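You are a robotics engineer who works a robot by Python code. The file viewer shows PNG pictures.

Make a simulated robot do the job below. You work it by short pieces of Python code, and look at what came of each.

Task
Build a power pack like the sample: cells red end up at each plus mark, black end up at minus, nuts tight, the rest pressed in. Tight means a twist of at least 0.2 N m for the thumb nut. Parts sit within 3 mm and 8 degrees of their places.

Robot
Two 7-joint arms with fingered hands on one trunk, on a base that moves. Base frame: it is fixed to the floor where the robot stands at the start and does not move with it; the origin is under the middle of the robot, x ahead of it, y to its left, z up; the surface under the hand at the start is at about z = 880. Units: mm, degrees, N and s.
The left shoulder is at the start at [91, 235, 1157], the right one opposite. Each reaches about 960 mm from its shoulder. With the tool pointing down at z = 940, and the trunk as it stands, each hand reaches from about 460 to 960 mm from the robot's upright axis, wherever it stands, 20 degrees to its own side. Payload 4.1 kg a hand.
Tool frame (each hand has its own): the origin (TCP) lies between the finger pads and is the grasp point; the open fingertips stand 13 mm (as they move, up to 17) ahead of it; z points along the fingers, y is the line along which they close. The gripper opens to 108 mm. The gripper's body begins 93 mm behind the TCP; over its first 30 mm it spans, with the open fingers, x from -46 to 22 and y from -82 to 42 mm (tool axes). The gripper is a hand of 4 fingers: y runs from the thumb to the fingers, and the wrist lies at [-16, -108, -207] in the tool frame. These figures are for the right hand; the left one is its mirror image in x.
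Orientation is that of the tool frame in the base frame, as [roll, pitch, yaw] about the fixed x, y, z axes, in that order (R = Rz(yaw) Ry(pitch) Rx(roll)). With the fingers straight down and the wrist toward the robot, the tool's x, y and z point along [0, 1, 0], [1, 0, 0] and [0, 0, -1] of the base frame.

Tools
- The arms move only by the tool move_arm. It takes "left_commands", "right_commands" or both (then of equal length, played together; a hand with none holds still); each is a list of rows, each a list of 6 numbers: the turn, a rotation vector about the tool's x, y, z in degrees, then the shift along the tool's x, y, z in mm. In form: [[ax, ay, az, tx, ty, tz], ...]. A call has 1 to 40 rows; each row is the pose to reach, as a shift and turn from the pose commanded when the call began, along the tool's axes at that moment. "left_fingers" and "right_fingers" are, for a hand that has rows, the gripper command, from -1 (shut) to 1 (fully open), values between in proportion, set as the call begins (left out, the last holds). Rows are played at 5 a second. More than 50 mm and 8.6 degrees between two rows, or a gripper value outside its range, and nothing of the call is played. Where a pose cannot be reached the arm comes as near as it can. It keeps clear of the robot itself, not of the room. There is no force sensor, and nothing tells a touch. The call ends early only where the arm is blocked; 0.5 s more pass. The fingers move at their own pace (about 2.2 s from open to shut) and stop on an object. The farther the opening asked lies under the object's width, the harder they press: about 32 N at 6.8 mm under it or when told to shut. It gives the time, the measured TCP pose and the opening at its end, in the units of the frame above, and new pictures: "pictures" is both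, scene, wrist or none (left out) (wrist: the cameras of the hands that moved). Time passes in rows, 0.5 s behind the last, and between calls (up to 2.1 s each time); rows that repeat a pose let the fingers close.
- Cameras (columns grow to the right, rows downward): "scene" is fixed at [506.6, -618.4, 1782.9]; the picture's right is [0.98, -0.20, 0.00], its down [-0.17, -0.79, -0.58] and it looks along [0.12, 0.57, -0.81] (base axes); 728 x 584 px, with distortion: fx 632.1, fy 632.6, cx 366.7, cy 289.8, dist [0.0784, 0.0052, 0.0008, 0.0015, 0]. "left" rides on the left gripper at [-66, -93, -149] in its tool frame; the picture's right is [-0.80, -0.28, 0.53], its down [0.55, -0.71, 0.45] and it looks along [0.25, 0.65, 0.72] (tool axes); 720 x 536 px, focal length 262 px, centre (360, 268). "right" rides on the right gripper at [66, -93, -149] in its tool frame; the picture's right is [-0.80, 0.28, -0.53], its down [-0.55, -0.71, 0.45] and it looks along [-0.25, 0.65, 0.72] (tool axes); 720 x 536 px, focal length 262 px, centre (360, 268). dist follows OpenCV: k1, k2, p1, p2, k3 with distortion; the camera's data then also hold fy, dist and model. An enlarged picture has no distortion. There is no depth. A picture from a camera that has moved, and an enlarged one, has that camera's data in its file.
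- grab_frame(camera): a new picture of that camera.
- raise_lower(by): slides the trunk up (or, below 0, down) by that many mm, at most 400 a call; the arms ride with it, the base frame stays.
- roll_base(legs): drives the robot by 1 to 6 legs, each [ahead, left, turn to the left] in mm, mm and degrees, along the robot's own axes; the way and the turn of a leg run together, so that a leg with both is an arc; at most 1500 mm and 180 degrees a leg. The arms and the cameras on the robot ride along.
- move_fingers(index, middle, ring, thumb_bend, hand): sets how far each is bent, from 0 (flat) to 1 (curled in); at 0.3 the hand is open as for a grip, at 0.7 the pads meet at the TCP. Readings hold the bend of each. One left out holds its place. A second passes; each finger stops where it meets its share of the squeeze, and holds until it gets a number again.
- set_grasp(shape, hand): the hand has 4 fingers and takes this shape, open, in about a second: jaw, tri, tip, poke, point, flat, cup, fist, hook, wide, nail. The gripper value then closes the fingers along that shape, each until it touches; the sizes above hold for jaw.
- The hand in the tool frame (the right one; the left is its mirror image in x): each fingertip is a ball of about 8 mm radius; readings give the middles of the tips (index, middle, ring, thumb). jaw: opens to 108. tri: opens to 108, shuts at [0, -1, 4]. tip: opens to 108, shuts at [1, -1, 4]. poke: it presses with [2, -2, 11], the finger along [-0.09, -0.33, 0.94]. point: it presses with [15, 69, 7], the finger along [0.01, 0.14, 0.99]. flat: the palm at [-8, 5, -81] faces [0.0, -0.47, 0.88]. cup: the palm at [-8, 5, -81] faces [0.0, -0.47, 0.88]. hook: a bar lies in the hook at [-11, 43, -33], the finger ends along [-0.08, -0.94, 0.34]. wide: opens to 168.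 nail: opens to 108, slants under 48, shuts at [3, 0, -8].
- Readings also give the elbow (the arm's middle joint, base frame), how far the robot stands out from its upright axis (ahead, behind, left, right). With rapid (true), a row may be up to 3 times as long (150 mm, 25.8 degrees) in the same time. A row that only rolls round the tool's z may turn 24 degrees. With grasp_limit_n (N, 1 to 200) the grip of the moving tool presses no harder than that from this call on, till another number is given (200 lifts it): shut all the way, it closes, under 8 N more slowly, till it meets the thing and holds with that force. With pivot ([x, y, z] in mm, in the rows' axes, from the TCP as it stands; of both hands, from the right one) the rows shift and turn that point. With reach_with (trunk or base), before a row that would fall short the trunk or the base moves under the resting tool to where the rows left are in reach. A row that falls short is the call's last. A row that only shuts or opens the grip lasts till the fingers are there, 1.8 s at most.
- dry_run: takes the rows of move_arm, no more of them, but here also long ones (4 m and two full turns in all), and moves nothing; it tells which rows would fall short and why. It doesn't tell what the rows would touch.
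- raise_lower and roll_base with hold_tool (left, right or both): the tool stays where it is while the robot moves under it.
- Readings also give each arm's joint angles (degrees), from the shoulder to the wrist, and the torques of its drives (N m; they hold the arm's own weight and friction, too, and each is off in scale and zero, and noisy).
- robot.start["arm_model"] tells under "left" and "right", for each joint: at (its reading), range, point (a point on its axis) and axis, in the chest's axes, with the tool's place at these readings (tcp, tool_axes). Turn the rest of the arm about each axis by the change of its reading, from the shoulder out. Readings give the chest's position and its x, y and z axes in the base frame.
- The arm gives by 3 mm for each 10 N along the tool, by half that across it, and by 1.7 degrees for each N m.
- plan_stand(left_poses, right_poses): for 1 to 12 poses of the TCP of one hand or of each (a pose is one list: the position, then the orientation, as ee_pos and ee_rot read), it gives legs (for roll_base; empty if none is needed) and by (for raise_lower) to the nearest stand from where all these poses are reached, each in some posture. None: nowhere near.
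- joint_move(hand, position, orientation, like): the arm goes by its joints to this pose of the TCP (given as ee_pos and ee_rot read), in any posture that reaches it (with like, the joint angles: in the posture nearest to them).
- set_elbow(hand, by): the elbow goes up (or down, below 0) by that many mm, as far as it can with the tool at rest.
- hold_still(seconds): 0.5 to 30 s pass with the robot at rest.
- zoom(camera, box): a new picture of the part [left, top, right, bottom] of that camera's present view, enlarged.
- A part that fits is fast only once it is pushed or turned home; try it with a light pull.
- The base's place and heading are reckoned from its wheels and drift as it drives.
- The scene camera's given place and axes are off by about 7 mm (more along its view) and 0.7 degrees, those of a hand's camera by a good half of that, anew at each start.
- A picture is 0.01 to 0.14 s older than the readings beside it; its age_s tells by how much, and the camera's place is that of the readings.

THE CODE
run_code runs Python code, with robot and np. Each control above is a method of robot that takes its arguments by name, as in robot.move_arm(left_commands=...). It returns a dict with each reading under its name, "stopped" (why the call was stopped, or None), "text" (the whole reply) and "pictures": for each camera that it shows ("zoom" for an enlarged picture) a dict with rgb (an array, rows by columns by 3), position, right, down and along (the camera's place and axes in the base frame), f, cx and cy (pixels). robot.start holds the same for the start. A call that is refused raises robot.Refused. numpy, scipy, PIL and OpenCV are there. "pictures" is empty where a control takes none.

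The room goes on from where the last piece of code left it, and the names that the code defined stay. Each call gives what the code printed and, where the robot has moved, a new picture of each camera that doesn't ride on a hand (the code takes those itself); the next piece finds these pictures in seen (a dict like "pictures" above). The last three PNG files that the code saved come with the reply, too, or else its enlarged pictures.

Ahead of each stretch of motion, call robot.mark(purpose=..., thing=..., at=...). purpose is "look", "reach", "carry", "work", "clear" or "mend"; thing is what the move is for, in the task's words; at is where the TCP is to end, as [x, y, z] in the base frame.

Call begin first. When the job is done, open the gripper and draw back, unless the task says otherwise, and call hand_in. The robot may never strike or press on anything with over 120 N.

Request:
begin()

```text
The code runs in /workdir/runs/start0.
t: 0.0
left_ee_pos: [626.3, 250.7, 1139.1]
left_ee_rot: [-179.9, 0.0, 89.9]
left_gripper_width: 107.6
left_shape: jaw
left_bend: [0.3, 0.3, 0.3, 0.3]
left_fingertips: [[-9.3, 60.9, 4.3], [10.6, 62.2, 3.2], [27.9, 62.1, -0.1], [7.2, -60.9, 2.9]]
left_joint angles: [70.9, 66.3, -37.2, 121.4, 70.3, -98.1, 63.3]
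left_joint torques: [13.42, 10.01, 8.31, -0.81, -0.99, 0.42, 0.06]
left_elbow: [347.5, 519.6, 1182.5]
right_ee_pos: [528.9, -234.3, 1116.9]
right_ee_rot: [-179.9, 0.1, 90.0]
right_gripper_width: 107.6
right_shape: jaw
right_bend: [0.3, 0.3, 0.3, 0.3]
right_fingertips: [[8.5, 60.8, 4.2], [-10.7, 62.4, 4.1], [-28.1, 61.7, -0.3], [-6.8, -60.9, 2.4]]
right_joint angles: [68.8, 70.5, -27.9, 118.0, -104.8, 101.1, -124.9]
right_joint torques: [16.76, 8.89, 7.32, -2.4, 0.06, -0.55, -0.01]
right_elbow: [325.5, -538.6, 1187.2]
trunk travel left (down, up): [-650.0, 290.0]
robot x, y, heading: [0.2, 0.8, -0.0]
stands out: [708.0, 289.0, 595.0, 619.0]
chest position: [4.9, 1.2, 1143.5]
chest axes: [[1.0, 0.0, -0.004], [0.0, 1.0, 0.0001], [0.004, -0.0001, 1.0]]
at 0 s; pictures: scene
```

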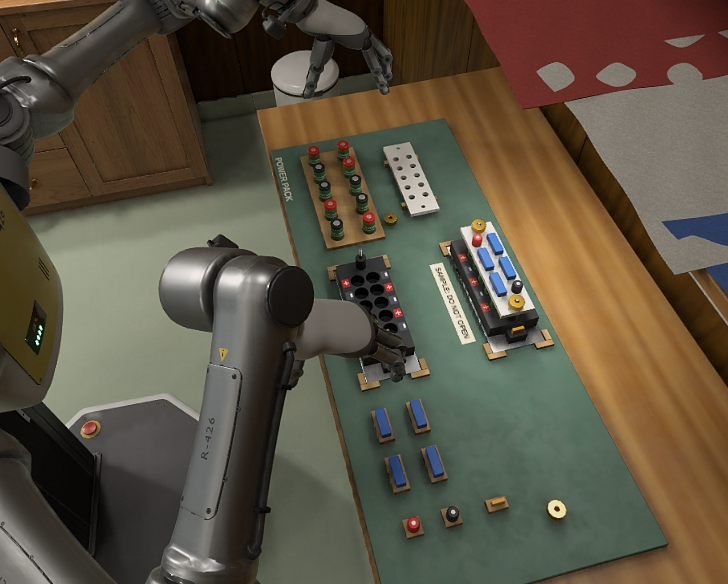

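```python
from PIL import Image
import cv2, json
def save(p,name):
    Image.fromarray(p['rgb']).save(name)
print(robot.start.keys())
print(robot.start['arm_model'])
for k,v in robot.start['pictures'].items(): print(k,{a:b for a,b in v.items() if a!='rgb'})
Z={}
for n,b in dict(a=[280,125,450,261],b=[420,210,590,365],c=[310,240,460,400]).items():
    r=robot.zoom(camera='scene',box=b); Z[n]=r['pictures']['zoom']; save(Z[n],n+'.png'); print({a:b for a,b in Z[n].items() if a!='rgb'},Z[n]['rgb'].shape)
```

```text
dict_keys(['stopped', 'text', 't', 'left_ee_pos', 'left_ee_rot', 'left_gripper_width', 'left_shape', 'left_bend', 'left_fingertips', 'left_joint angles', 'left_joint torques', 'left_elbow', 'right_ee_pos', 'right_ee_rot', 'right_gripper_width', 'right_shape', 'right_bend', 'right_fingertips', 'right_joint angles', 'right_joint torques', 'right_elbow', 'trunk travel left (down, up)', 'robot x, y, heading', 'stands out', 'chest position', 'chest axes', 'pictures', 'arm_model'])
{'left': {'at': [70.89, 66.27, -37.25, 121.41, 70.26, -98.15, 63.31], 'range': [[-66.0, 170.0], [-23.0, 147.0], [-147.0, 147.0], [2.0, 144.0], [-164.0, 164.0], [-115.0, 115.0], [-172.0, 172.0]], 'point': [[65.4, 165.8, 0.6], [85.9, 235.0, 14.6], [157.0, 325.2, 17.0], [344.7, 518.1, 37.1], [400.9, 436.7, 85.7], [507.1, 267.4, 207.0], [540.5, 267.4, 163.3]], 'axis': [[0.0012, -0.9554, -0.2954], [0.3238, -0.2792, 0.904], [-0.6188, -0.7853, -0.0209], [0.3738, -0.2709, -0.8871], [-0.2672, 0.8844, -0.3827], [-0.7097, -0.4492, -0.5427], [-0.6074, 0.0, 0.7944]], 'slides': [False, False, False, False, False, False, False], 'tcp': [616.8, 251.2, 0.8], 'tool_axes': [[0.0, 1.0, 0.0], [1.0, 0.0, 0.007], [0.007, 0.0, -1.0]]}, 'right': {'at': [68.78, 70.55, -27.93, 117.99, -104.77, 101.11, -124.89], 'range':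 [[-66.0, 170.0], [-23.0, 147.0], [-147.0, 147.0], [2.0, 144.0], [-164.0, 164.0], [-115.0, 115.0], [-172.0, 172.0]], 'point': [[65.4, -165.6, 0.6], [85.7, -235.1, 13.9], [149.6, -330.4, 17.7], [319.7, -538.2, 44.8], [379.8, -469.3, 106.4], [411.1, -251.3, 184.8], [444.5, -251.3, 141.1]], 'axis': [[-0.0012, -0.9553, 0.2956], [-0.3583, -0.2756, -0.892], [0.5562, -0.8304, 0.0331], [-0.4946, -0.2988, 0.8162], [0.3287, 0.805, 0.4939], [-0.652, 0.5717, -0.4981], [0.6072, 0.0002, -0.7946]], 'slides': [False, False, False, False, False, False, False], 'tcp': [520.7, -235.1, -21.4], 'tool_axes': [[-0.0004, 1.0, -0.0001], [1.0, 0.0004, 0.0067], [0.0067, -0.0001, -1.0]]}}
scene {'position': array([ 506.6, -618.4, 1782.9]), 'right': array([ 0.9788, -0.2049,  0.    ]), 'down': array([-0.1664, -0.7949, -0.5834]), 'along': array([ 0.1196,  0.5711, -0.8122]), 'f': 632.1, 'cx': 366.7, 'cy': 289.8, 'fy': 632.6, 'dist': array([0.0784, 0.0052, 0.0008, 0.0015, 0.    ]), 'model': 'radial', 'age_s': 0.029}
right {'position': array([ 436.7, -170.6, 1264. ]), 'right': array([ 0.2828, -0.7986,  0.5312]), 'down': array([-0.7067, -0.548 , -0.4475]), 'along': array([ 0.6484, -0.2489, -0.7195]), 'f': 261.7, 'cx': 360.0, 'cy': 268.0, 'age_s': 0.04}
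left {'position': array([ 533.9,  184.8, 1288.2]), 'right': array([-0.2836, -0.798 , -0.5317]), 'down': array([-0.7057,  0.5491, -0.4478]), 'along': array([ 0.6493,  0.2483, -0.7188]), 'f': 261.7, 'cx': 360.0, 'cy': 268.0, 'age_s': 0.023}
{'position': array([ 506.6, -618.4, 1782.9]), 'right': array([ 0.9788, -0.2049,  0.    ]), 'down': array([-0.1664, -0.7949, -0.5834]), 'along': array([ 0.1196,  0.5711, -0.8122]), 'f': 2710.3, 'cx': 371.4, 'cy': 703.3, 'age_s': 0.029} (581, 728, 3)
{'position': array([ 506.6, -618.4, 1782.9]), 'right': array([ 0.9788, -0.2049,  0.    ]), 'down': array([-0.1664, -0.7949, -0.5834]), 'along': array([ 0.1196,  0.5711, -0.8122]), 'f': 2376.0, 'cx': -151.0, 'cy': 299.2, 'age_s': 0.029} (581, 728, 3)
{'position': array([ 506.6, -618.4, 1782.9]), 'right': array([ 0.9788, -0.2049,  0.    ]), 'down': array([-0.1664, -0.7949, -0.5834]), 'along': array([ 0.1196,  0.5711, -0.8122]), 'f': 2303.3, 'cx': 297.6, 'cy': 181.1, 'age_s': 0.029} (581, 728, 3)
at 0 s; pictures: a.png, b.png, c.png
```

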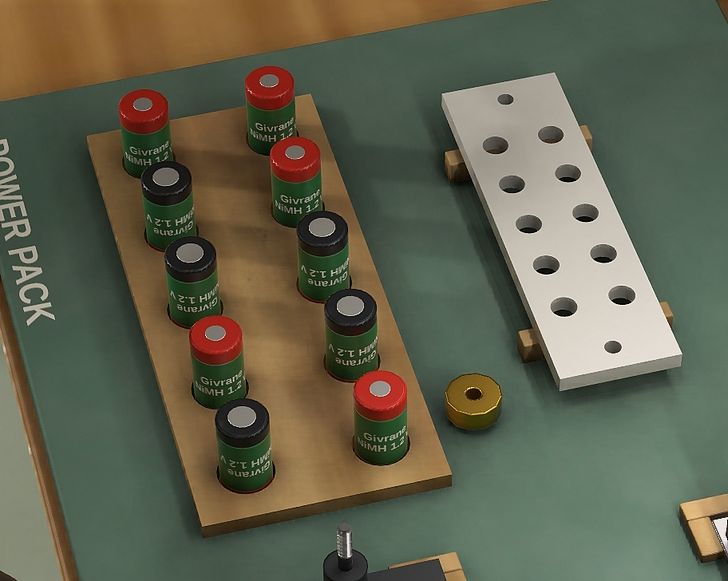

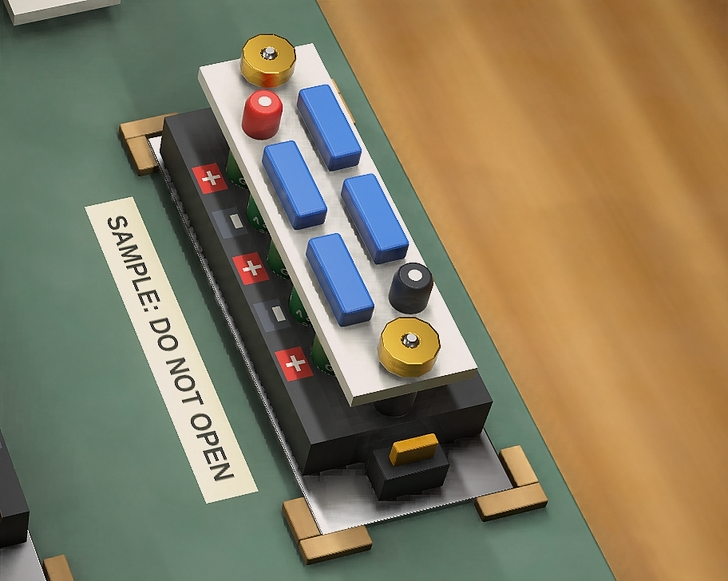

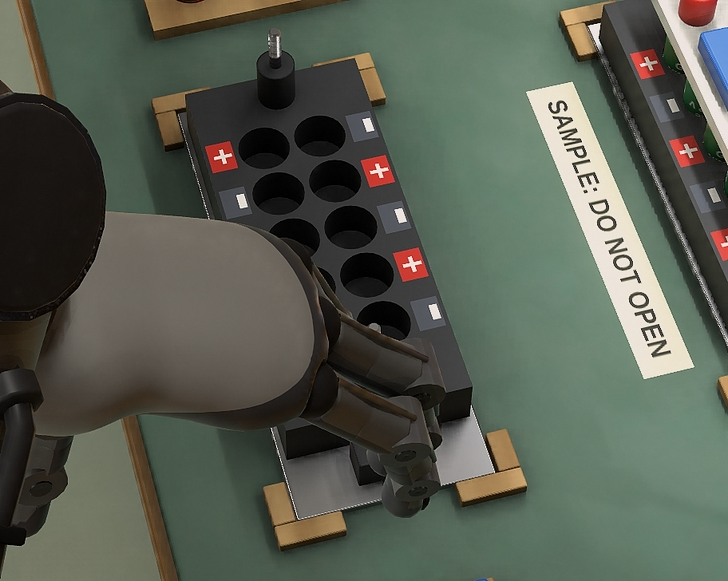

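```python
r=robot.zoom(camera='scene',box=[360,385,590,560]); Z['d']=r['pictures']['zoom']; save(Z['d'],'d.png')
save(robot.start['pictures']['left'],'l.png');save(robot.start['pictures']['right'],'r.png')
```

```text
at 0 s; pictures: d.png, l.png, r.png
```

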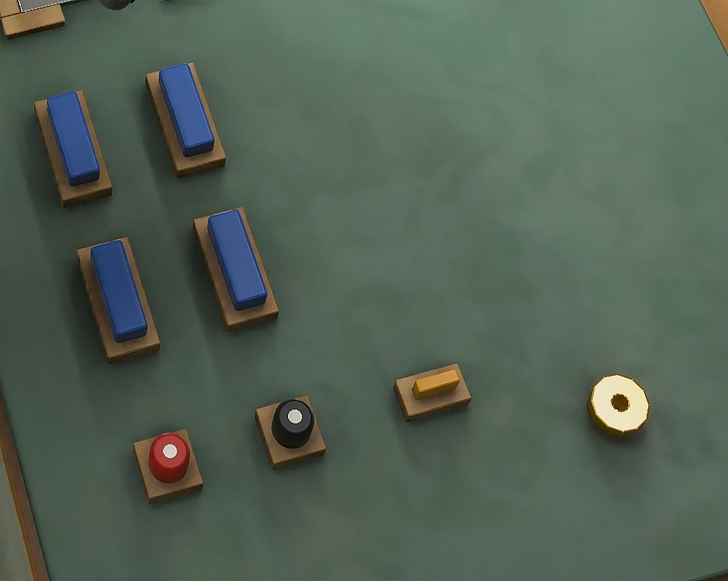

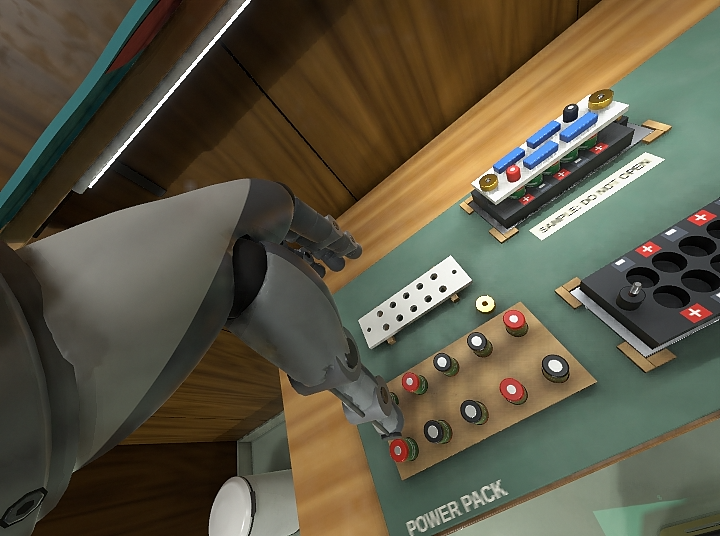

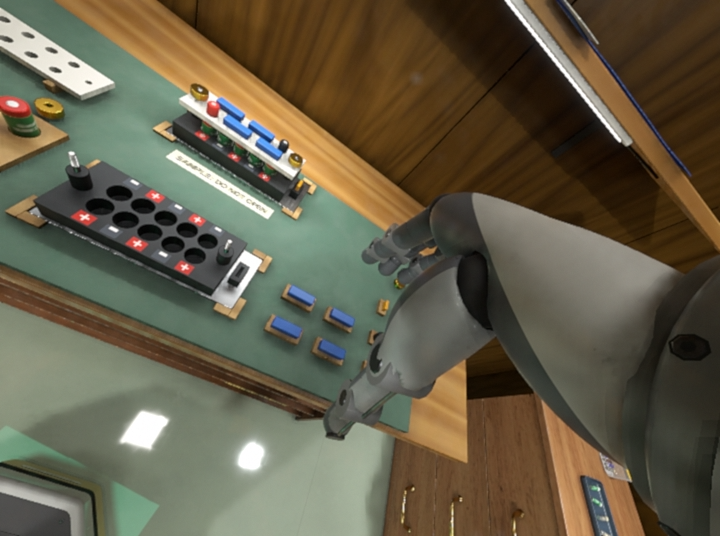

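```python
def zoom(cam,box,name):
    r=robot.zoom(camera=cam,box=[int(b) for b in box]); Z[name]=r['pictures']['zoom']; save(Z[name],name+'.png'); return Z[name]
zoom('right',[20,130,280,330],'r1'); zoom('right',[150,70,330,220],'r2'); zoom('left',[350,240,610,490],'l1')
```

```text
at 0 s; pictures: r1.png, r2.png, l1.png
```

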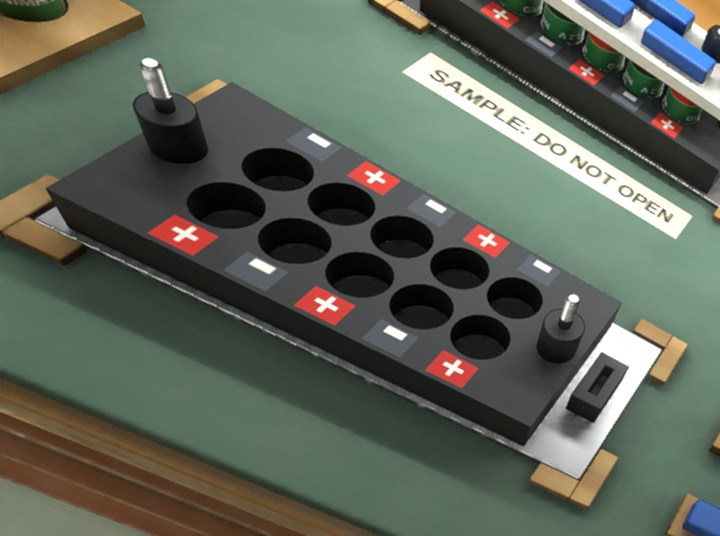

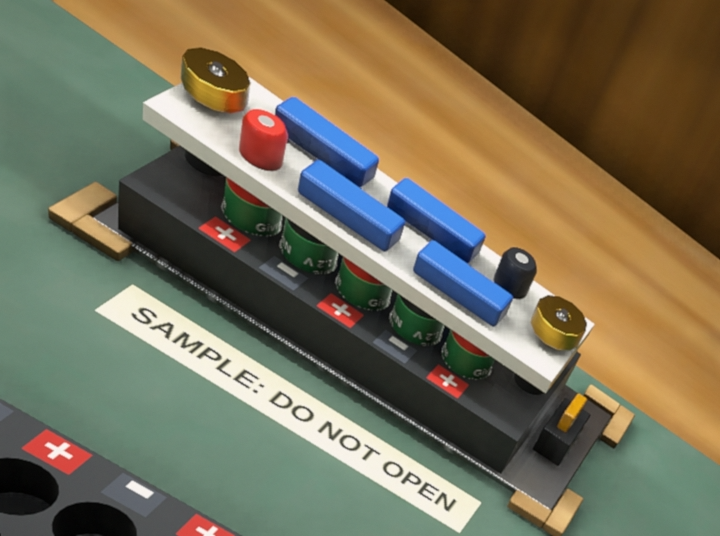

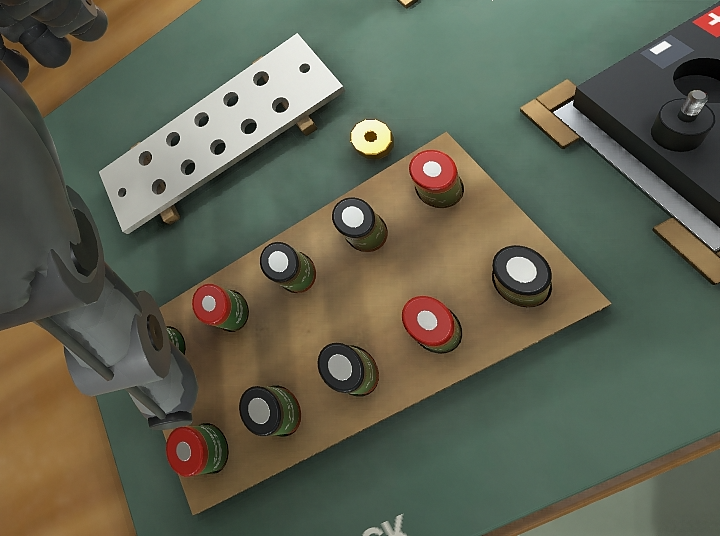

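```python
zoom('left',[450,80,690,260],'l2'); zoom('left',[540,190,720,380],'l3'); zoom('right',[255,260,415,380],'r3')
```

```text
at 0 s; pictures: l2.png, l3.png, r3.png
```

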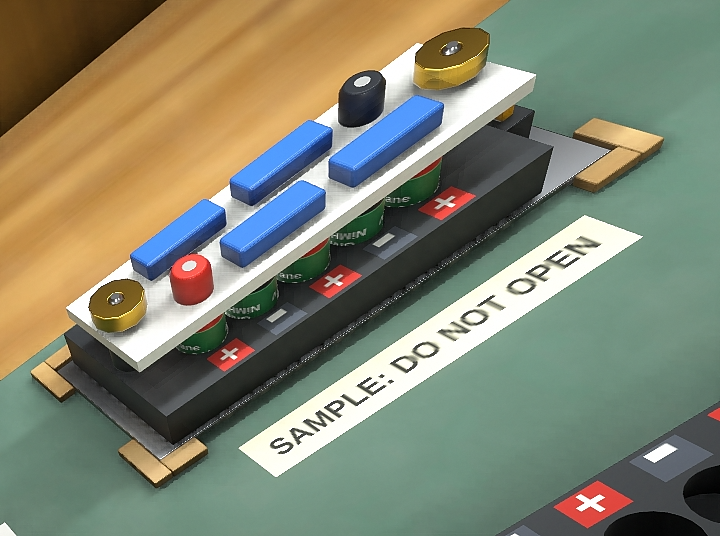

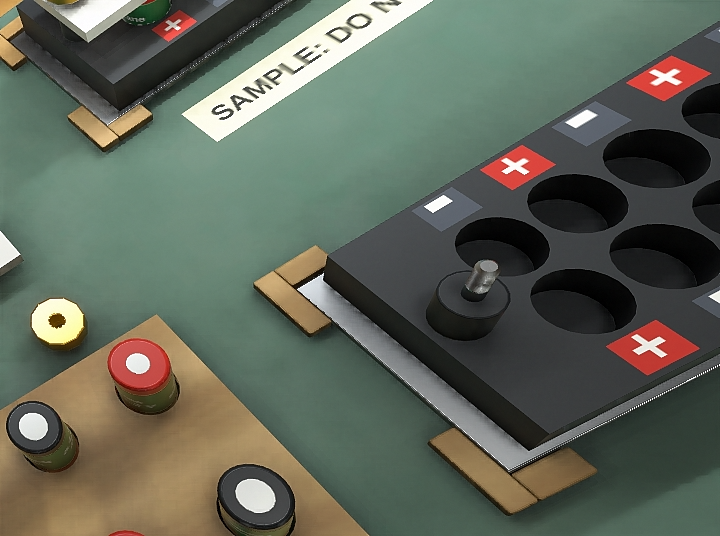

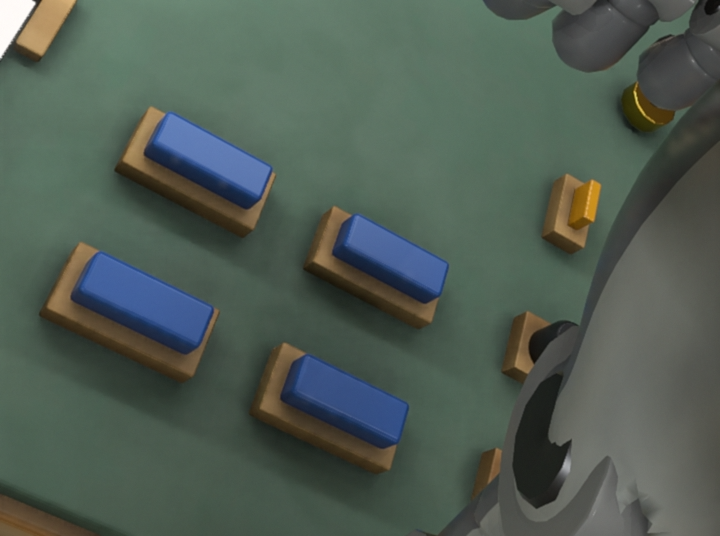

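```python
from scipy.spatial.transform import Rotation as Rot
from scipy.optimize import least_squares
np.set_printoptions(precision=1,suppress=True,linewidth=160)
def Rm(rpy): return Rot.from_euler('xyz',rpy,degrees=True).as_matrix()
S0=robot.start
for n in Z:
    Z[n]['cam']='scene' if n in 'abcd' else ('right' if n[0]=='r' else 'left')
    if Z[n]['cam']!='scene':
        h=Z[n]['cam']; Z[n]['tp']=np.array(S0[h+'_ee_pos']); Z[n]['tR']=Rm(S0[h+'_ee_rot'])
def blob(n,u,v,rad=14,dark=False,ch='min'):
    im=Z[n]['rgb'].astype(float); g=im.min(2) if ch=='min' else im.mean(2)
    if dark: g=255-g
    u0,v0=int(round(u)),int(round(v)); x0,y0=max(u0-rad,0),max(v0-rad,0)
    w=g[y0:v0+rad+1,x0:u0+rad+1]
    c=np.median(g[v0-1:v0+2,u0-1:u0+2]); bg=np.percentile(w,15)
    m=(w>(c+bg)/2).astype(np.uint8)
    k,lab=cv2.connectedComponents(m); l=lab[v0-y0,u0-x0]
    if l==0: return (u,v)
    ys,xs=np.nonzero(lab==l)
    return (xs.mean()+x0,ys.mean()+y0)
OBS=[]
def add(n,d,ref=True,sig=1.0,**k):
    for name,(u,v) in d.items():
        p=blob(n,u,v,**k) if ref else (u,v)
        if np.hypot(p[0]-u,p[1]-v)>3: print('shift',n,name,(u,v),np.array(p))
        OBS.append((n,name,p[0],p[1],sig))
add('c',dict(mL1=(222,157),mR1=(367,125),mL2=(241,201),mR2=(378,171),mR3=(400,215),mR4=(411,265),mR5=(434,312),sL1=(647,64),sL3=(687,151)))
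add('r1',dict(mL1=(185,235),mR1=(318,139),mL2=(262,266),mR2=(375,177),mL3=(326,305),mR3=(435,206),mL4=(394,333),mR4=(488,240),mL5=(453,368),mR5=(542,267)),rad=18)
add('l3',dict(mR1=(438,206),mR2=(516,166),mR3=(581,121),mR4=(665,77),mL1=(651,346)),rad=20)
add('b',dict(sL1=(210,178),sL3=(251,269),sL5=(294,363),sRed=(265,101),sBlk=(415,275)))
add('r2',dict(sL1=(225,235),sL3=(340,310),sL5=(447,381),sRed=(266,121),sBlk=(521,258)),rad=16)
add('l2',dict(sL1=(231,354),sL3=(336,281),sL5=(447,203),sRed=(189,266),sBlk=(362,81)),rad=18)
add('a',dict(cL1=(143,104),cL2=(166,177),cL3=(190,252),cL4=(215,333),cL5=(242,417),cR1=(269,80),cR2=(295,152),cR3=(322,227),cR4=(350,306),cR5=(379,389)),rad=15)
add('l1',dict(cL1=(183,451),cL2=(259,411),cL3=(339,367),cL4=(427,320),cL5=(521,269),cR2=(208,304),cR3=(277,261),cR4=(352,216),cR5=(432,169)),rad=19)
add('a',dict(hA=(505,99),hB=(612,347),hL1=(495,145),hL2=(511,184),hL3=(528,224),hL4=(546,265),hL5=(563,307),hR1=(550,134),hR2=(567,173),hR3=(585,213),hR4=(603,253),hR5=(621,295),n1=(473,393)),ref=False,sig=1.5)
add('l1',dict(hA=(122,192),hB=(304,68),hL1=(158,186),hL2=(188,167),hL3=(218,147),hL4=(249,126),hL5=(280,105),hR1=(144,158),hR2=(173,139),hR3=(202,120),hR4=(231,99),hR5=(261,78),n1=(371,137)),ref=False,sig=1.5)
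add('c',dict(stA=(275,32)),ref=False,sig=1.5);add('r1',dict(stA=(150,63),stB=(573,298)),ref=False,sig=1.5);add('l3',dict(stA=(486,266)),ref=False,sig=1.5)
# label corners
add('b',dict(t1=(85,207),t2=(133,197),t3=(258,491),t4=(207,503)),ref=False,sig=1.5)
add('r2',dict(t1=(95,310),t2=(135,285),t3=(481,503),t4=(461,532)),ref=False,sig=1.5)
add('l2',dict(t1=(276,477),t2=(239,448),t3=(585,215),t4=(642,237)),ref=False,sig=1.5)
add('d',dict(k1=(74,136),k2=(187,108),k3=(119,286),k4=(237,257),fu=(436,378)),ref=False,sig=2.5)
add('r3',dict(k1=(146,295),k2=(212,154),k3=(350,393),k4=(396,253),fu=(591,202)),ref=False,sig=2.5)
CAL={c:np.zeros(6) for c in ('scene','left','right')}
def campose(p,cal=None):
    cal=CAL if cal is None else cal
    c=cal[p['cam']]
    Rc=np.array([p['right'],p['down'],p['along']]).T
    return np.array(p['position'])+Rc@c[:3], Rc@Rot.from_rotvec(np.radians(c[3:])).as_matrix()
def proj(p,X,cal=None):
    o,Rc=campose(p,cal); q=(np.asarray(X,float)-o)@Rc
    return np.stack([p['f']*q[...,0]/q[...,2]+p['cx']-.5,p['f']*q[...,1]/q[...,2]+p['cy']-.5],-1)
def ray(p,u,v):
    o,Rc=campose(p); d=Rc@np.array([(u+.5-p['cx'])/p['f'],(v+.5-p['cy'])/p['f'],1]); return o,d/np.linalg.norm(d)
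def onz(n,u,v,z):
    o,d=ray(Z[n],u,v); return o+d*(z-o[2])/d[2]
def tri(l):
    A=np.zeros((3,3));b=np.zeros(3)
    for n,u,v in l:
        o,d=ray(Z[n],u,v); M=np.eye(3)-np.outer(d,d); A+=M;b+=M@o
    return np.linalg.solve(A,b)
def bundle(show=True):
    names=sorted({o[1] for o in OBS}); names=[n for n in names if len({(Z[o[0]]['cam'],tuple(np.round(Z[o[0]]['position']))) for o in OBS if o[1]==n})>1]
    X0=np.array([tri([(o[0],o[2],o[3]) for o in OBS if o[1]==n]) for n in names]); ix={n:i for i,n in enumerate(names)}
    ob=[o for o in OBS if o[1] in ix]; cams=['scene','left','right']
    pri=np.array([[5,5,8,.5,.5,.5],[2.5,2.5,3,.3,.3,.3],[2.5,2.5,3,.3,.3,.3]])
    pics=sorted({o[0] for o in ob}); grp={n:(np.array([ix[o[1]] for o in ob if o[0]==n]),np.array([o[2:5] for o in ob if o[0]==n])) for n in pics}
    def f(x):
        cal={c:x[6*i:6*i+6] for i,c in enumerate(cams)}; X=x[18:].reshape(-1,3); r=[x[:18]/pri.ravel()]
        for n in pics:
            i,a=grp[n]; r.append(((proj(Z[n],X[i],cal)-a[:,:2])/a[:,2:]).ravel())
        return np.concatenate(r)
    s=least_squares(f,np.r_[np.concatenate([CAL[c] for c in cams]),X0.ravel()],loss='soft_l1',f_scale=2)
    for i,c in enumerate(cams): CAL[c]=s.x[6*i:6*i+6]
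    P={n:s.x[18+3*i:21+3*i] for n,i in ix.items()}
    print('rms',np.sqrt(np.mean(s.fun[18:]**2)))
    for c in cams: print(c,np.array2string(CAL[c],precision=2))
    if show:
        for n in names: print(n,P[n])
    return P
P=bundle()
```

```text
rms 0.20470443029383967
scene [-9.3  -3.43  0.6   0.46 -0.98  0.04]
left [ 0.24  0.94  3.49 -0.25 -0.46 -0.1 ]
right [ 3.05 -0.33 -0.18 -0.2   0.2   0.17]
cL1 [570.6 348.3 942.5]
cL2 [573.7 299.  942. ]
cL3 [576.8 249.5 941.5]
cL4 [579.9 199.9 940.9]
cL5 [582.8 150.1 940.8]
cR2 [633.3 302.5 941.9]
cR3 [636.5 253.1 941.4]
cR4 [639.5 203.4 941.2]
cR5 [642.7 153.8 940.6]
fu [ 713.8 -370.6  916.8]
hA [740.5 341.7 919.5]
hB [750.8 177.4 917.8]
hL1 [729.1 312.5 919. ]
hL2 [730.3 285.4 919. ]
hL3 [732.1 258.7 918.6]
hL4 [734.  231.7 918.4]
hL5 [735.6 205.4 917.8]
hR1 [755.9 314.6 918.8]
hR2 [757.2 287.1 919. ]
hR3 [759.1 260.5 918.1]
hR4 [760.7 233.4 918.7]
hR5 [762.2 206.5 918.5]
k1 [ 587.6 -228.5  913.3]
k2 [ 642.  -225.5  913.8]
k3 [ 591.8 -302.8  915.1]
k4 [ 645.9 -300.3  914.8]
mL1 [577.3  24.  927.3]
mL2 [581.5  -2.6 926.9]
mR1 [647.5  28.2 927.4]
mR2 [646.6   1.2 927.3]
mR3 [650.7 -25.5 927.3]
mR4 [649.8 -52.6 927.2]
mR5 [654.1 -79.1 926.6]
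n1 [686.4 168.3 912.3]
sBlk [839.3 -68.5 975.7]
sL1 [786.   36.5 927.8]
sL3 [789.2 -17.2 927.6]
sL5 [792.5 -71.  927.4]
sRed [806.   37.5 976.1]
stA [609.   54.8 973.5]
t1 [732.8  54.2 897.9]
t2 [756.8  55.1 897.8]
t3 [ 766.6 -113.6  897.3]
t4 [ 743.3 -115.1  897.2]
at 0 s; pictures: none, as the robot has not moved
```

```python
LAST={'left':S0,'right':S0}
def zoom(cam,box,name):
    r=robot.zoom(camera=cam,box=[int(b) for b in box]); p=r['pictures']['zoom']; p['cam']=cam
    if cam!='scene': p['tp']=np.array(r[cam+'_ee_pos']) if cam+'_ee_pos' in r else None
    Z[name]=p; save(p,name+'.png'); return p
zoom('right',[40,140,160,230],'r4'); zoom('right',[160,215,280,305],'r5'); zoom('right',[205,115,325,205],'r6')
```

```text
at 0 s; pictures: r4.png, r5.png, r6.png
```

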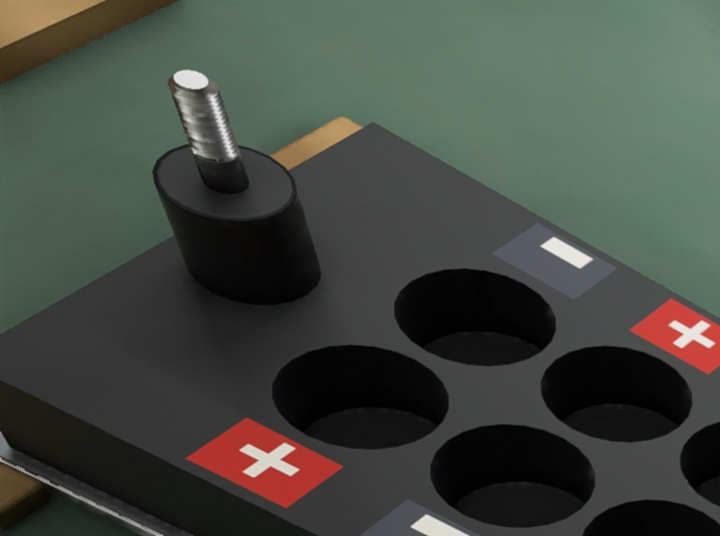

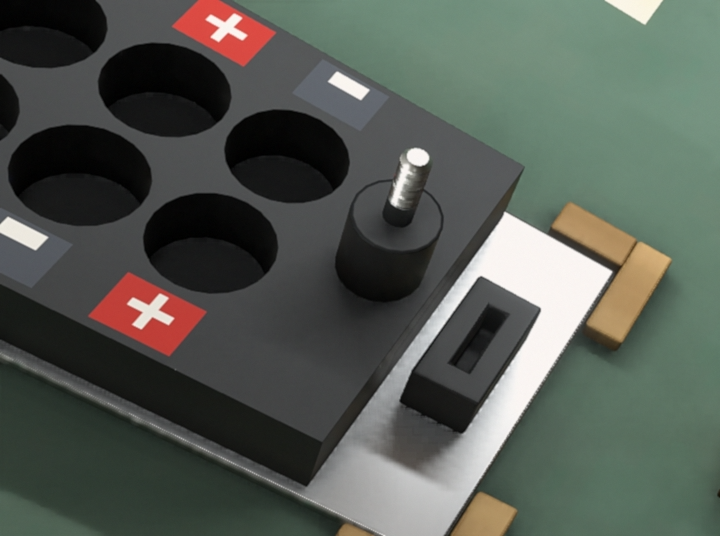

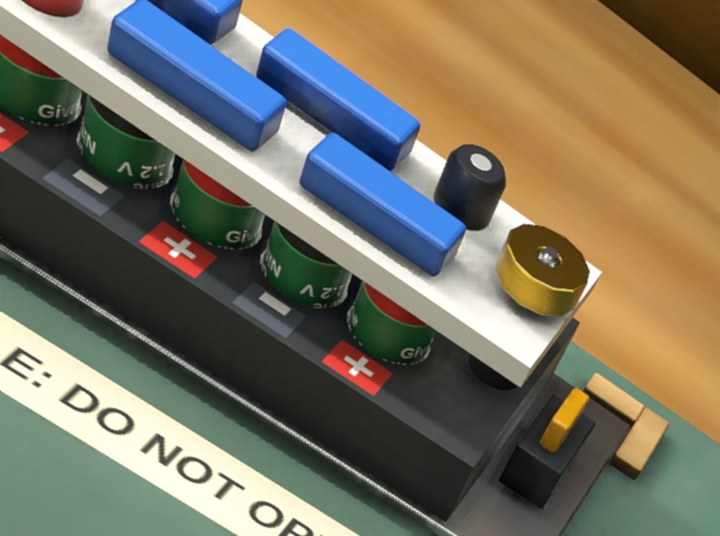

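```python
zoom('scene',[325,180,445,276],'s1'); zoom('scene',[395,470,515,566],'s2'); zoom('scene',[455,265,575,361],'s3')
```

```text
at 0 s; pictures: s1.png, s2.png, s3.png
```

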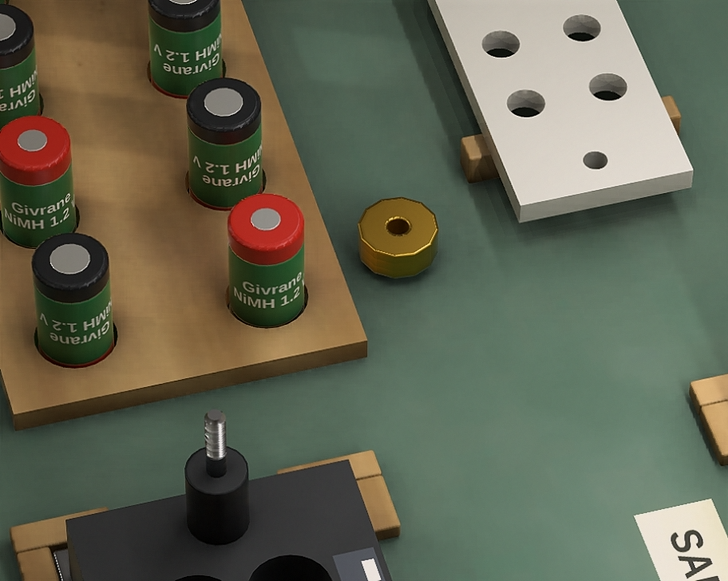

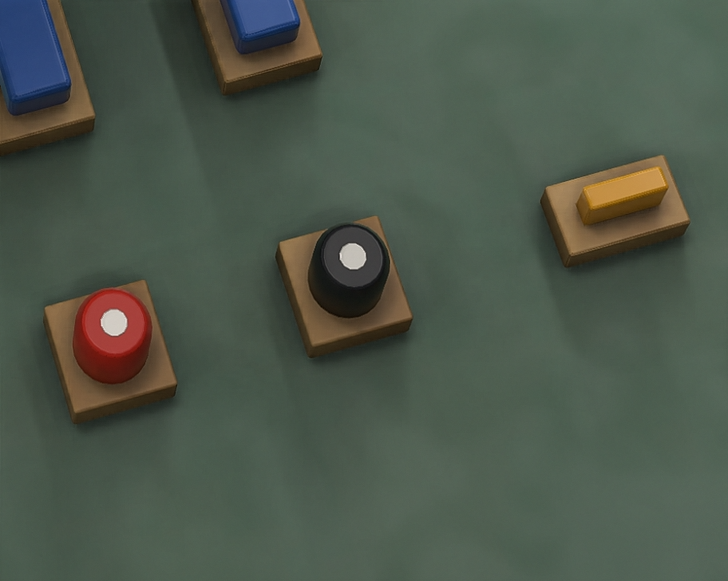

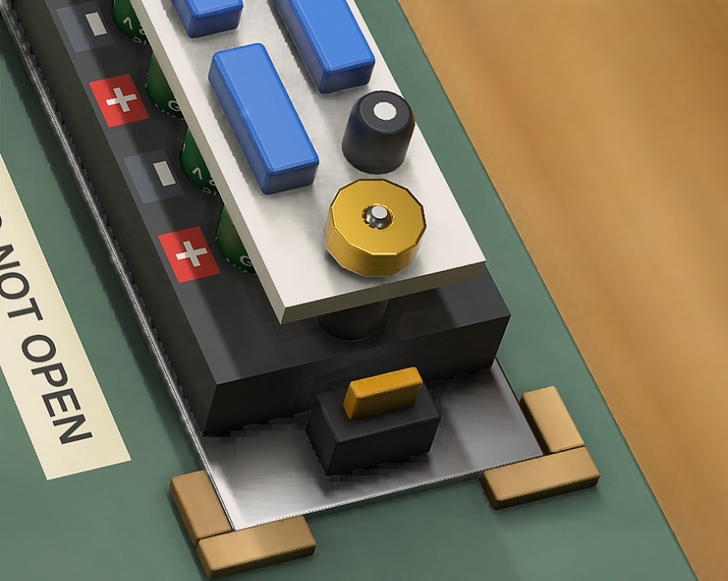

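```python
def circ(pts):
    pts=np.asarray(pts)[:,:2]; A=np.c_[2*pts,np.ones(len(pts))]; s=np.linalg.lstsq(A,(pts**2).sum(1),rcond=None)[0]
    r=np.sqrt(s[2]+s[0]**2+s[1]**2); return s[:2],r,np.std(np.linalg.norm(pts-s[:2],axis=1))
def pocket(n,u,v,z,th):
    g=cv2.GaussianBlur(Z[n]['rgb'].astype(np.float32).mean(2),(0,0),0.8); m=(g<th).astype(np.uint8)
    m=cv2.morphologyEx(m,cv2.MORPH_OPEN,np.ones((5,5),np.uint8))
    k,lab=cv2.connectedComponents(m); l=lab[int(v),int(u)]
    c=max(cv2.findContours((lab==l).astype(np.uint8),cv2.RETR_EXTERNAL,cv2.CHAIN_APPROX_NONE)[0],key=len)[:,0]
    return circ([onz(n,a,b,z) for a,b in c])
for nm,(u,v) in dict(L1=(226,200),L2=(294,236),L3=(359,270),L4=(420,302),L5=(480,333),R1=(277,164),R2=(341,199),R3=(402,232),R4=(459,264),R5=(514,294)).items():
    print(nm,pocket('r1',u,v,927.2,38))
def height(n,uv,XY):
    o,d=ray(Z[n],*uv); t=((np.array(XY[:2])-o[:2])@d[:2])/(d[:2]@d[:2]); X=o+t*d; return X
print('stud A',tri([('r4',190,79),('s1',215,416),('l3',486,266)]))
print('post top A',tri([('r4',225,181),('s1',217,471),('l3',473,296)]))
print('studB',onz('r5',418,157,973.5), 'post B',height('r5',(397,216),onz('r5',418,157,973.5)))
print('post dia',onz('s1',186,473,952)-onz('s1',248,469,952),'stud dia',onz('s1',206,430,968)-onz('s1',226,430,968))
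print('cell dia',np.linalg.norm(onz('s1',228,223,938)-onz('s1',305,221,938)),'nut',np.linalg.norm(onz('s1',358,229,912)-onz('s1',439,227,912)))
print('nut hole',onz('s1',398,226,912.3),np.linalg.norm(onz('s1',387,226,912)-onz('s1',410,226,912)))
print('lid holes',np.linalg.norm(onz('s1',507,103,918.5)-onz('s1',545,103,918.5)),np.linalg.norm(onz('s1',583,160,918.5)-onz('s1',608,160,918.5)))
print('lid corners',[tri(l) for l in ([('a',442,94),('l1',124,233)],[('a',555,72),('l1',99,172)],[('a',560,379),('l1',343,87)],[('a',681,354),('l1',297,33)])])
print('lid bottom',height('s1',(520,222),onz('s1',520,206,918)))
print('tray',[tri(l) for l in ([('a',202,527),('l1',611,303)],[('a',452,475),('l1',446,132)])], height('s1',(366,358),onz('s1',366,341,906)))
print('sample lid',[tri(l) for l in ([('b',199,67),('r2',143,103),('l2',138,360)],[('b',352,396),('r2',547,381),('l2',536,75)])])
print('sample studs',tri([('b',270,51),('r2',215,69),('l2',115,297)]),tri([('b',411,338),('r2',562,314),('l2',451,47)]))
print('sample link',tri([('b',294,178),('r2',355,194),('l2',273,212)]),tri([('b',340,273),('r2',466,273),('l2',387,129)]),tri([('b',329,120),('r2',330,131),('l2',178,230)]),tri([('b',374,211),('r2',440,211),('l2',281,152)]))
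print('sample fuse',tri([('s3',385,379),('r6',571,408)]),'socket', tri([('s3',333,449),('r6',532,474)]))
print('holder corners',onz('r4',374,122,927.2),onz('r5',523,168,927.2),onz('r5',321,441,927.2),onz('r1',47,190,927.2))
```

```text
L1 (array([596.9,  25. ]), np.float64(11.579098436154549), np.float64(0.16937554295315776))
L2 (array([598.4,  -2. ]), np.float64(11.475772419782308), np.float64(0.17666115400902446))
L3 (array([600. , -28.8]), np.float64(11.4655537326565), np.float64(0.1592631781838489))
L4 (array([601.5, -55.7]), np.float64(11.425934099112231), np.float64(0.16977921066749763))
L5 (array([603.1, -82.5]), np.float64(11.4206627147049), np.float64(0.153877378101914))
R1 (array([623.8,  26.6]), np.float64(11.448970309394067), np.float64(0.18815107779447993))
R2 (array([625.3,  -0.3]), np.float64(11.421590314638603), np.float64(0.17317342661933427))
R3 (array([626.9, -27.1]), np.float64(11.374100525271752), np.float64(0.1772761580623688))
R4 (array([628.4, -54. ]), np.float64(11.339001187360168), np.float64(0.16356013721486254))
R5 (array([629.9, -80.9]), np.float64(11.314739508444939), np.float64(0.1543298689284122))
stud A [609.   54.9 973.7]
post top A [608.7  54.9 949.7]
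studB [ 618.4 -110.7  973.5] post B [ 618.4 -110.5  949.4]
post dia [-17.2   2.2   0. ] stud dia [-5.4  1.1  0. ]
cell dia 22.9859849964286 nut 24.874557086937546
nut hole [686.8 168.1 912.3] 7.059968833190594
lid holes 11.865131885854021 7.707016104427952
lid corners [array([711.8, 352.1, 918.2]), array([767.9, 355.8, 918.5]), array([723.9, 164. , 917.1]), array([779.2, 167.1, 917.9])]
lid bottom [724.2 163.2 910.9]
tray [array([559.7, 123.9, 905.3]), array([669. , 130.6, 904.8])] [668.6 130.  898.2]
sample lid [array([788.8,  76.8, 959.4]), array([ 800. , -110.8,  957.9])]
sample studs [817.8  67.4 973.4] [827.7 -97.9 973. ]
sample link [807.6  -3.6 971.5] [810.9 -57.  970.9] [832.8  24.8 971.3] [835.9 -28.6 971. ]
sample fuse [ 828.7 -122.6  931.2] socket [ 818.7 -124.4  906.3]
holder corners [649.9  69.  927.2] [ 659.8 -119.9  927.2] [ 577.1 -124.6  927.2] [566.   62.8 927.2]
at 0 s; pictures: none, as the robot has not moved
```

```python
def toolR(yaw): return Rm([180,0,90+yaw])
CMD={h:[np.array(S0[h+'_ee_pos']),Rm(S0[h+'_ee_rot'])] for h in ('left','right')}
def rel(h,p,R,base=None):
    p0,R0=CMD[h] if base is None else base
    return [float(x) for x in np.r_[np.degrees(Rot.from_matrix(R0.T@R).as_rotvec()),R0.T@(np.asarray(p,float)-p0)]]
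for yaw in (0,-45,-90,45,90):
    r=robot.dry_run(left_commands=[rel('left',[580,200,1000],toolR(yaw)),rel('left',[580,200,940],toolR(yaw)),rel('left',[603,-82,1000],toolR(yaw)),rel('left',[603,-82,950],toolR(yaw))])
    print(yaw,r['text'][:600])
print(r.keys())
# pocket depth: far bottom edge
for n,uv,c in (('r4',(372,407),(596.9,25)),('r5',(213,237),(603.1,-82.5))):
    o,d=ray(Z[n],*uv); ts=np.linspace(300,520,4401); X=o+ts[:,None]*d; rr=np.linalg.norm(X[:,:2]-c,axis=1); i=np.nonzero(rr<11.5)[0][-1]; print(X[i])
print('pocket dia',pocket('r4',360,380,927.2,40),pocket('r5',210,220,927.2,36))
zoom('left',[490,300,610,390],'l4'); zoom('left',[600,240,720,330],'l5')
```

```text
0 every row is in reach
left fingertips at the last pose, as now bent (base frame): [[663.0, -90.0, 947.0], [664.0, -71.0, 947.0], [664.0, -53.0, 951.0], [541.0, -75.0, 948.0]]
-45 every row is in reach
left fingertips at the last pose, as now bent (base frame): [[639.0, -131.0, 946.0], [653.0, -118.0, 947.0], [666.0, -105.0, 951.0], [564.0, -34.0, 948.0]]
-90 every row is in reach
left fingertips at the last pose, as now bent (base frame): [[593.0, -143.0, 946.0], [612.0, -144.0, 946.0], [630.0, -143.0, 950.0], [609.0, -21.0, 948.0]]
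45 every row is in reach
left fingertips at the last pose, as now bent (base frame): [[652.0, -45.0, 947.0], [639.0, -31.0, 946.0], [626.0, -18.0, 950.0], [554.0, -120.0, 948.0]]
90 left hand would fall short: row 3, 4 (row 3: the arm would meet the other arm; short by 28.0 mm and 0.0 degrees; the last pose is in reach with the trunk moved by -100.0 mm; with reach_with the robot looks for a place from which the rows are in reach)
left fingertips at the last pose, as now bent (base frame): [[611.0, -21.0, 946.0], [592.0, -20.0, 946.0], [574.0, -20.0, 950.0], [595.0, -143.0, 948.0]]
dict_keys(['stopped', 'text', 'left hand would fall short', 'left fingertips at the last pose, as now bent (base frame)', 'pictures'])
[604.9  33.3 908.2]
[613.2 -77.1 908.8]
pocket dia (array([596.9,  25. ]), np.float64(11.974169998199358), np.float64(0.06675117027193683)) (array([603.1, -82.5]), np.float64(11.798228397884253), np.float64(0.0692601399107402))
at 0 s; pictures: scene, l4.png, l5.png
```

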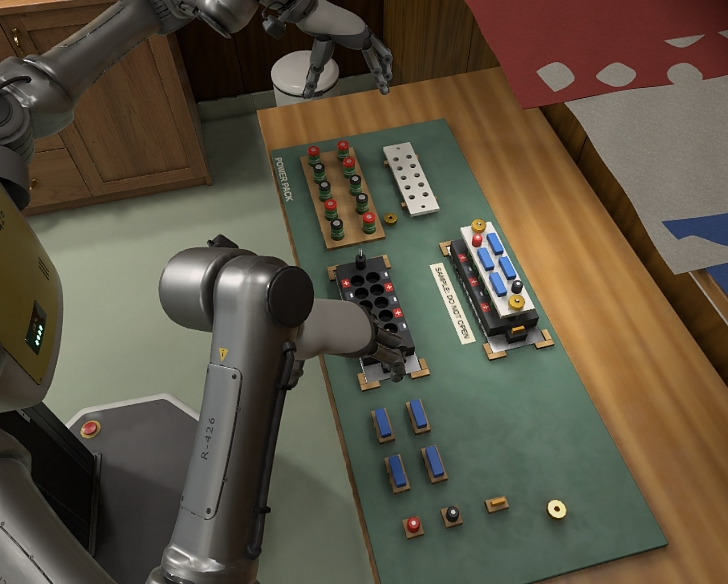

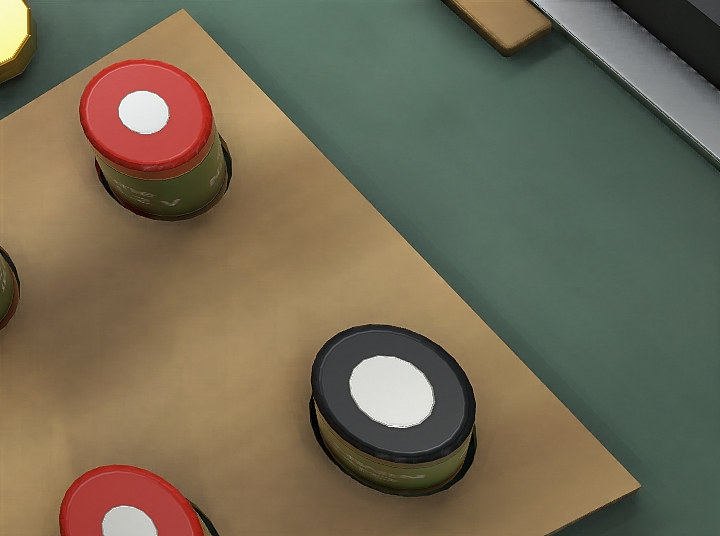

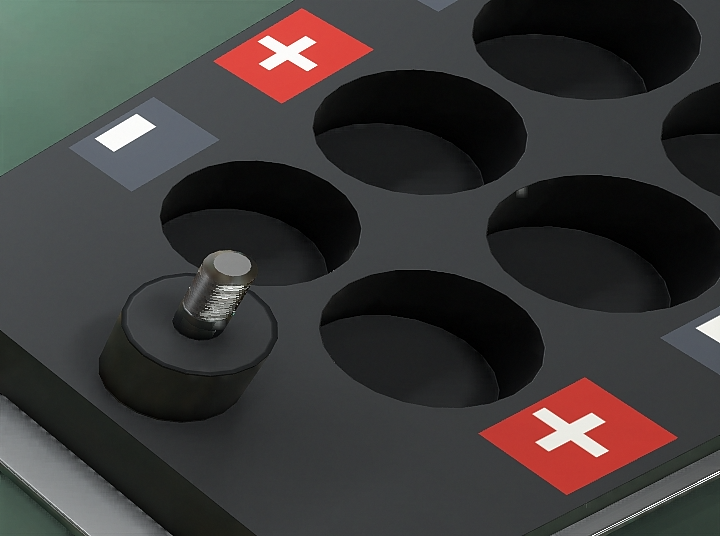

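```python
LAST=S0
def upd(r):
    global LAST
    LAST=r
    if r.get('stopped'): print('STOPPED',r['stopped'])
    return r
def meas(h): return np.array(LAST[h+'_ee_pos']),Rm(LAST[h+'_ee_rot'])
def tips(h):
    p,R=meas(h); return p+np.array(LAST[h+'_fingertips'])@R.T
def show(h):
    p,R=meas(h); e=np.degrees(Rot.from_matrix(R@CMD[h][1].T).as_rotvec())
    print(h,'t',LAST['t'],'pos',p,'err',p-CMD[h][0],'rot',LAST[h+'_ee_rot'],'rerr',np.round(e,2).tolist(),'w',LAST[h+'_gripper_width'],'tips',LAST[h+'_fingertips'])
def gv(w): return float(np.clip(w/54-1,-1,1))
def path(h,wps,step=42,astep=7.5,n=None,ease=True,start=None):
    # polyline through waypoints (pos,R), eased at both ends
    pts=[CMD[h] if start is None else start]+[(np.array(p,float),R) for p,R in wps]
    L=[max(np.linalg.norm(b[0]-a[0])/step,np.degrees(Rot.from_matrix(a[1].T@b[1]).magnitude())/astep,1e-6) for a,b in zip(pts,pts[1:])]
    C=np.r_[0,np.cumsum(L)]; T=C[-1]
    N=n or int(np.ceil(T+(1.0 if ease and T>1 else 0)-1e-9))
    w=np.ones(N)
    if ease and N>2: w[0]=w[-1]=0.5
    s=np.cumsum(w)/w.sum()*T; out=[]
    for x in s:
        i=min(np.searchsorted(C,x-1e-9)-1,len(L)-1); i=max(i,0); f=(x-C[i])/L[i]; a,b=pts[i],pts[i+1]
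        out.append((a[0]+f*(b[0]-a[0]),a[1]@Rot.from_rotvec(f*Rot.from_matrix(a[1].T@b[1]).as_rotvec()).as_matrix()))
    return out
def play(left=None,right=None,lw=None,rw=None,**k):
    a={}; n=max(len(left or []),len(right or []))
    for h,ps,w in (('left',left,lw),('right',right,rw)):
        if ps:
            ps=list(ps)+[ps[-1]]*(n-len(ps)); a[h+'_commands']=[rel(h,*q) for q in ps]
            if w is not None: a[h+'_fingers']=gv(w)
    r=upd(robot.move_arm(**a,**k))
    for h,ps in (('left',left),('right',right)):
        if ps:
            CMD[h]=[np.array(ps[-1][0],float),ps[-1][1]]; show(h)
    for kk in r:
        if 'short' in kk or 'block' in kk: print(kk,r[kk])
    return r
def mv(h,ps,w=None,**k):
    return play(**({'left':ps,'lw':w} if h=='left' else {'right':ps,'rw':w}),**k)
def zat(cam,X,name,half=60):
    # enlarged picture centred on the point X
    p=robot.grab_frame(camera=cam)['pictures'][cam]; p['cam']=cam; u,v=proj(p,X); H,W=p['rgb'].shape[:2]
    hv=half*H/W; u=np.clip(u,half,W-half); v=np.clip(v,hv,H-hv)
    return zoom(cam,[round(u-half),round(v-hv),round(u+half),round(v+hv)],name)
NUT2=onz('d',620,402,912); print('nut2',NUT2)
YAW=3.3
TR={k[1:]:P[k].copy() for k in P if k[0]=='c'}; TR['R1']=onz('a',269,80,942.3); print(TR['R1'])
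lp=path('left',[([639.5,203.4,990],toolR(YAW))]); rp=path('right',[([730,-390,1080],toolR(60))])
print(robot.dry_run(left_commands=[rel('left',*lp[-1])],right_commands=[rel('right',*rp[-1])])['text'])
robot.mark(purpose='reach',thing='cell, black end up',at=[639.5,203.4,940])
r=upd(robot.set_grasp(shape='tri',hand='left')); print(r['text'])
```

```text
nut2 [ 789.1 -394.1  912. ]
[630.4 352.3 942.3]
right hand would fall short: row 1 (row 1: joint 7 at its end (1 is at the shoulder); short by 147.0 mm and 34.0 degrees; another posture of the arm reaches the last pose; with reach_with the robot looks for a place from which the rows are in reach)
left fingertips at the last pose, as now bent (base frame): [[700.0, 199.0, 987.0], [699.0, 218.0, 987.0], [698.0, 235.0, 991.0], [577.0, 207.0, 988.0]]
right fingertips at the last pose, as now bent (base frame): [[752.0, -333.0, 1077.0], [769.0, -342.0, 1077.0], [785.0, -351.0, 1081.0], [705.0, -447.0, 1079.0]]
t: 0.9
left_ee_pos: [626.6, 250.8, 1139.2]
left_ee_rot: [-179.9, 0.0, 89.9]
left_gripper_width: 105.3
left_shape: tri
left_bend: [0.3, 0.3, 0.93, 0.31]
left_fingertips: [[-9.4, 60.7, 4.2], [10.6, 62.2, 3.2], [26.4, -8.0, -57.0], [7.2, -60.9, 2.9]]
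left_joint angles: [70.9, 66.2, -37.3, 121.3, 70.3, -98.2, 63.2]
left_joint torques: [13.41, 10.07, 8.16, -1.27, -0.98, 0.46, 0.07]
left_elbow: [350.3, 515.3, 1179.7]
right_ee_pos: [529.1, -234.2, 1117.0]
right_ee_rot: [-179.9, 0.1, 90.0]
right_gripper_width: 107.6
right_shape: jaw
right_bend: [0.3, 0.3, 0.3, 0.3]
right_fingertips: [[8.5, 60.8, 4.2], [-10.7, 62.4, 4.1], [-28.1, 61.7, -0.3], [-6.8, -60.9, 2.4]]
right_joint angles: [68.8, 70.5, -28.0, 117.9, -104.8, 101.1, -124.9]
right_joint torques: [16.5, 8.62, 7.29, -2.48, 0.05, -0.57, 0.0]
right_elbow: [322.4, -537.0, 1186.3]
trunk travel left (down, up): [-650.0, 290.0]
robot x, y, heading: [0.2, 0.8, -0.0]
stands out: [708.0, 289.0, 595.0, 619.0]
chest position: [4.8, 1.2, 1143.5]
chest axes: [[1.0, 0.0, -0.0039], [0.0, 1.0, 0.0001], [0.0039, -0.0001, 1.0]]
at 1 s; pictures: scene
```

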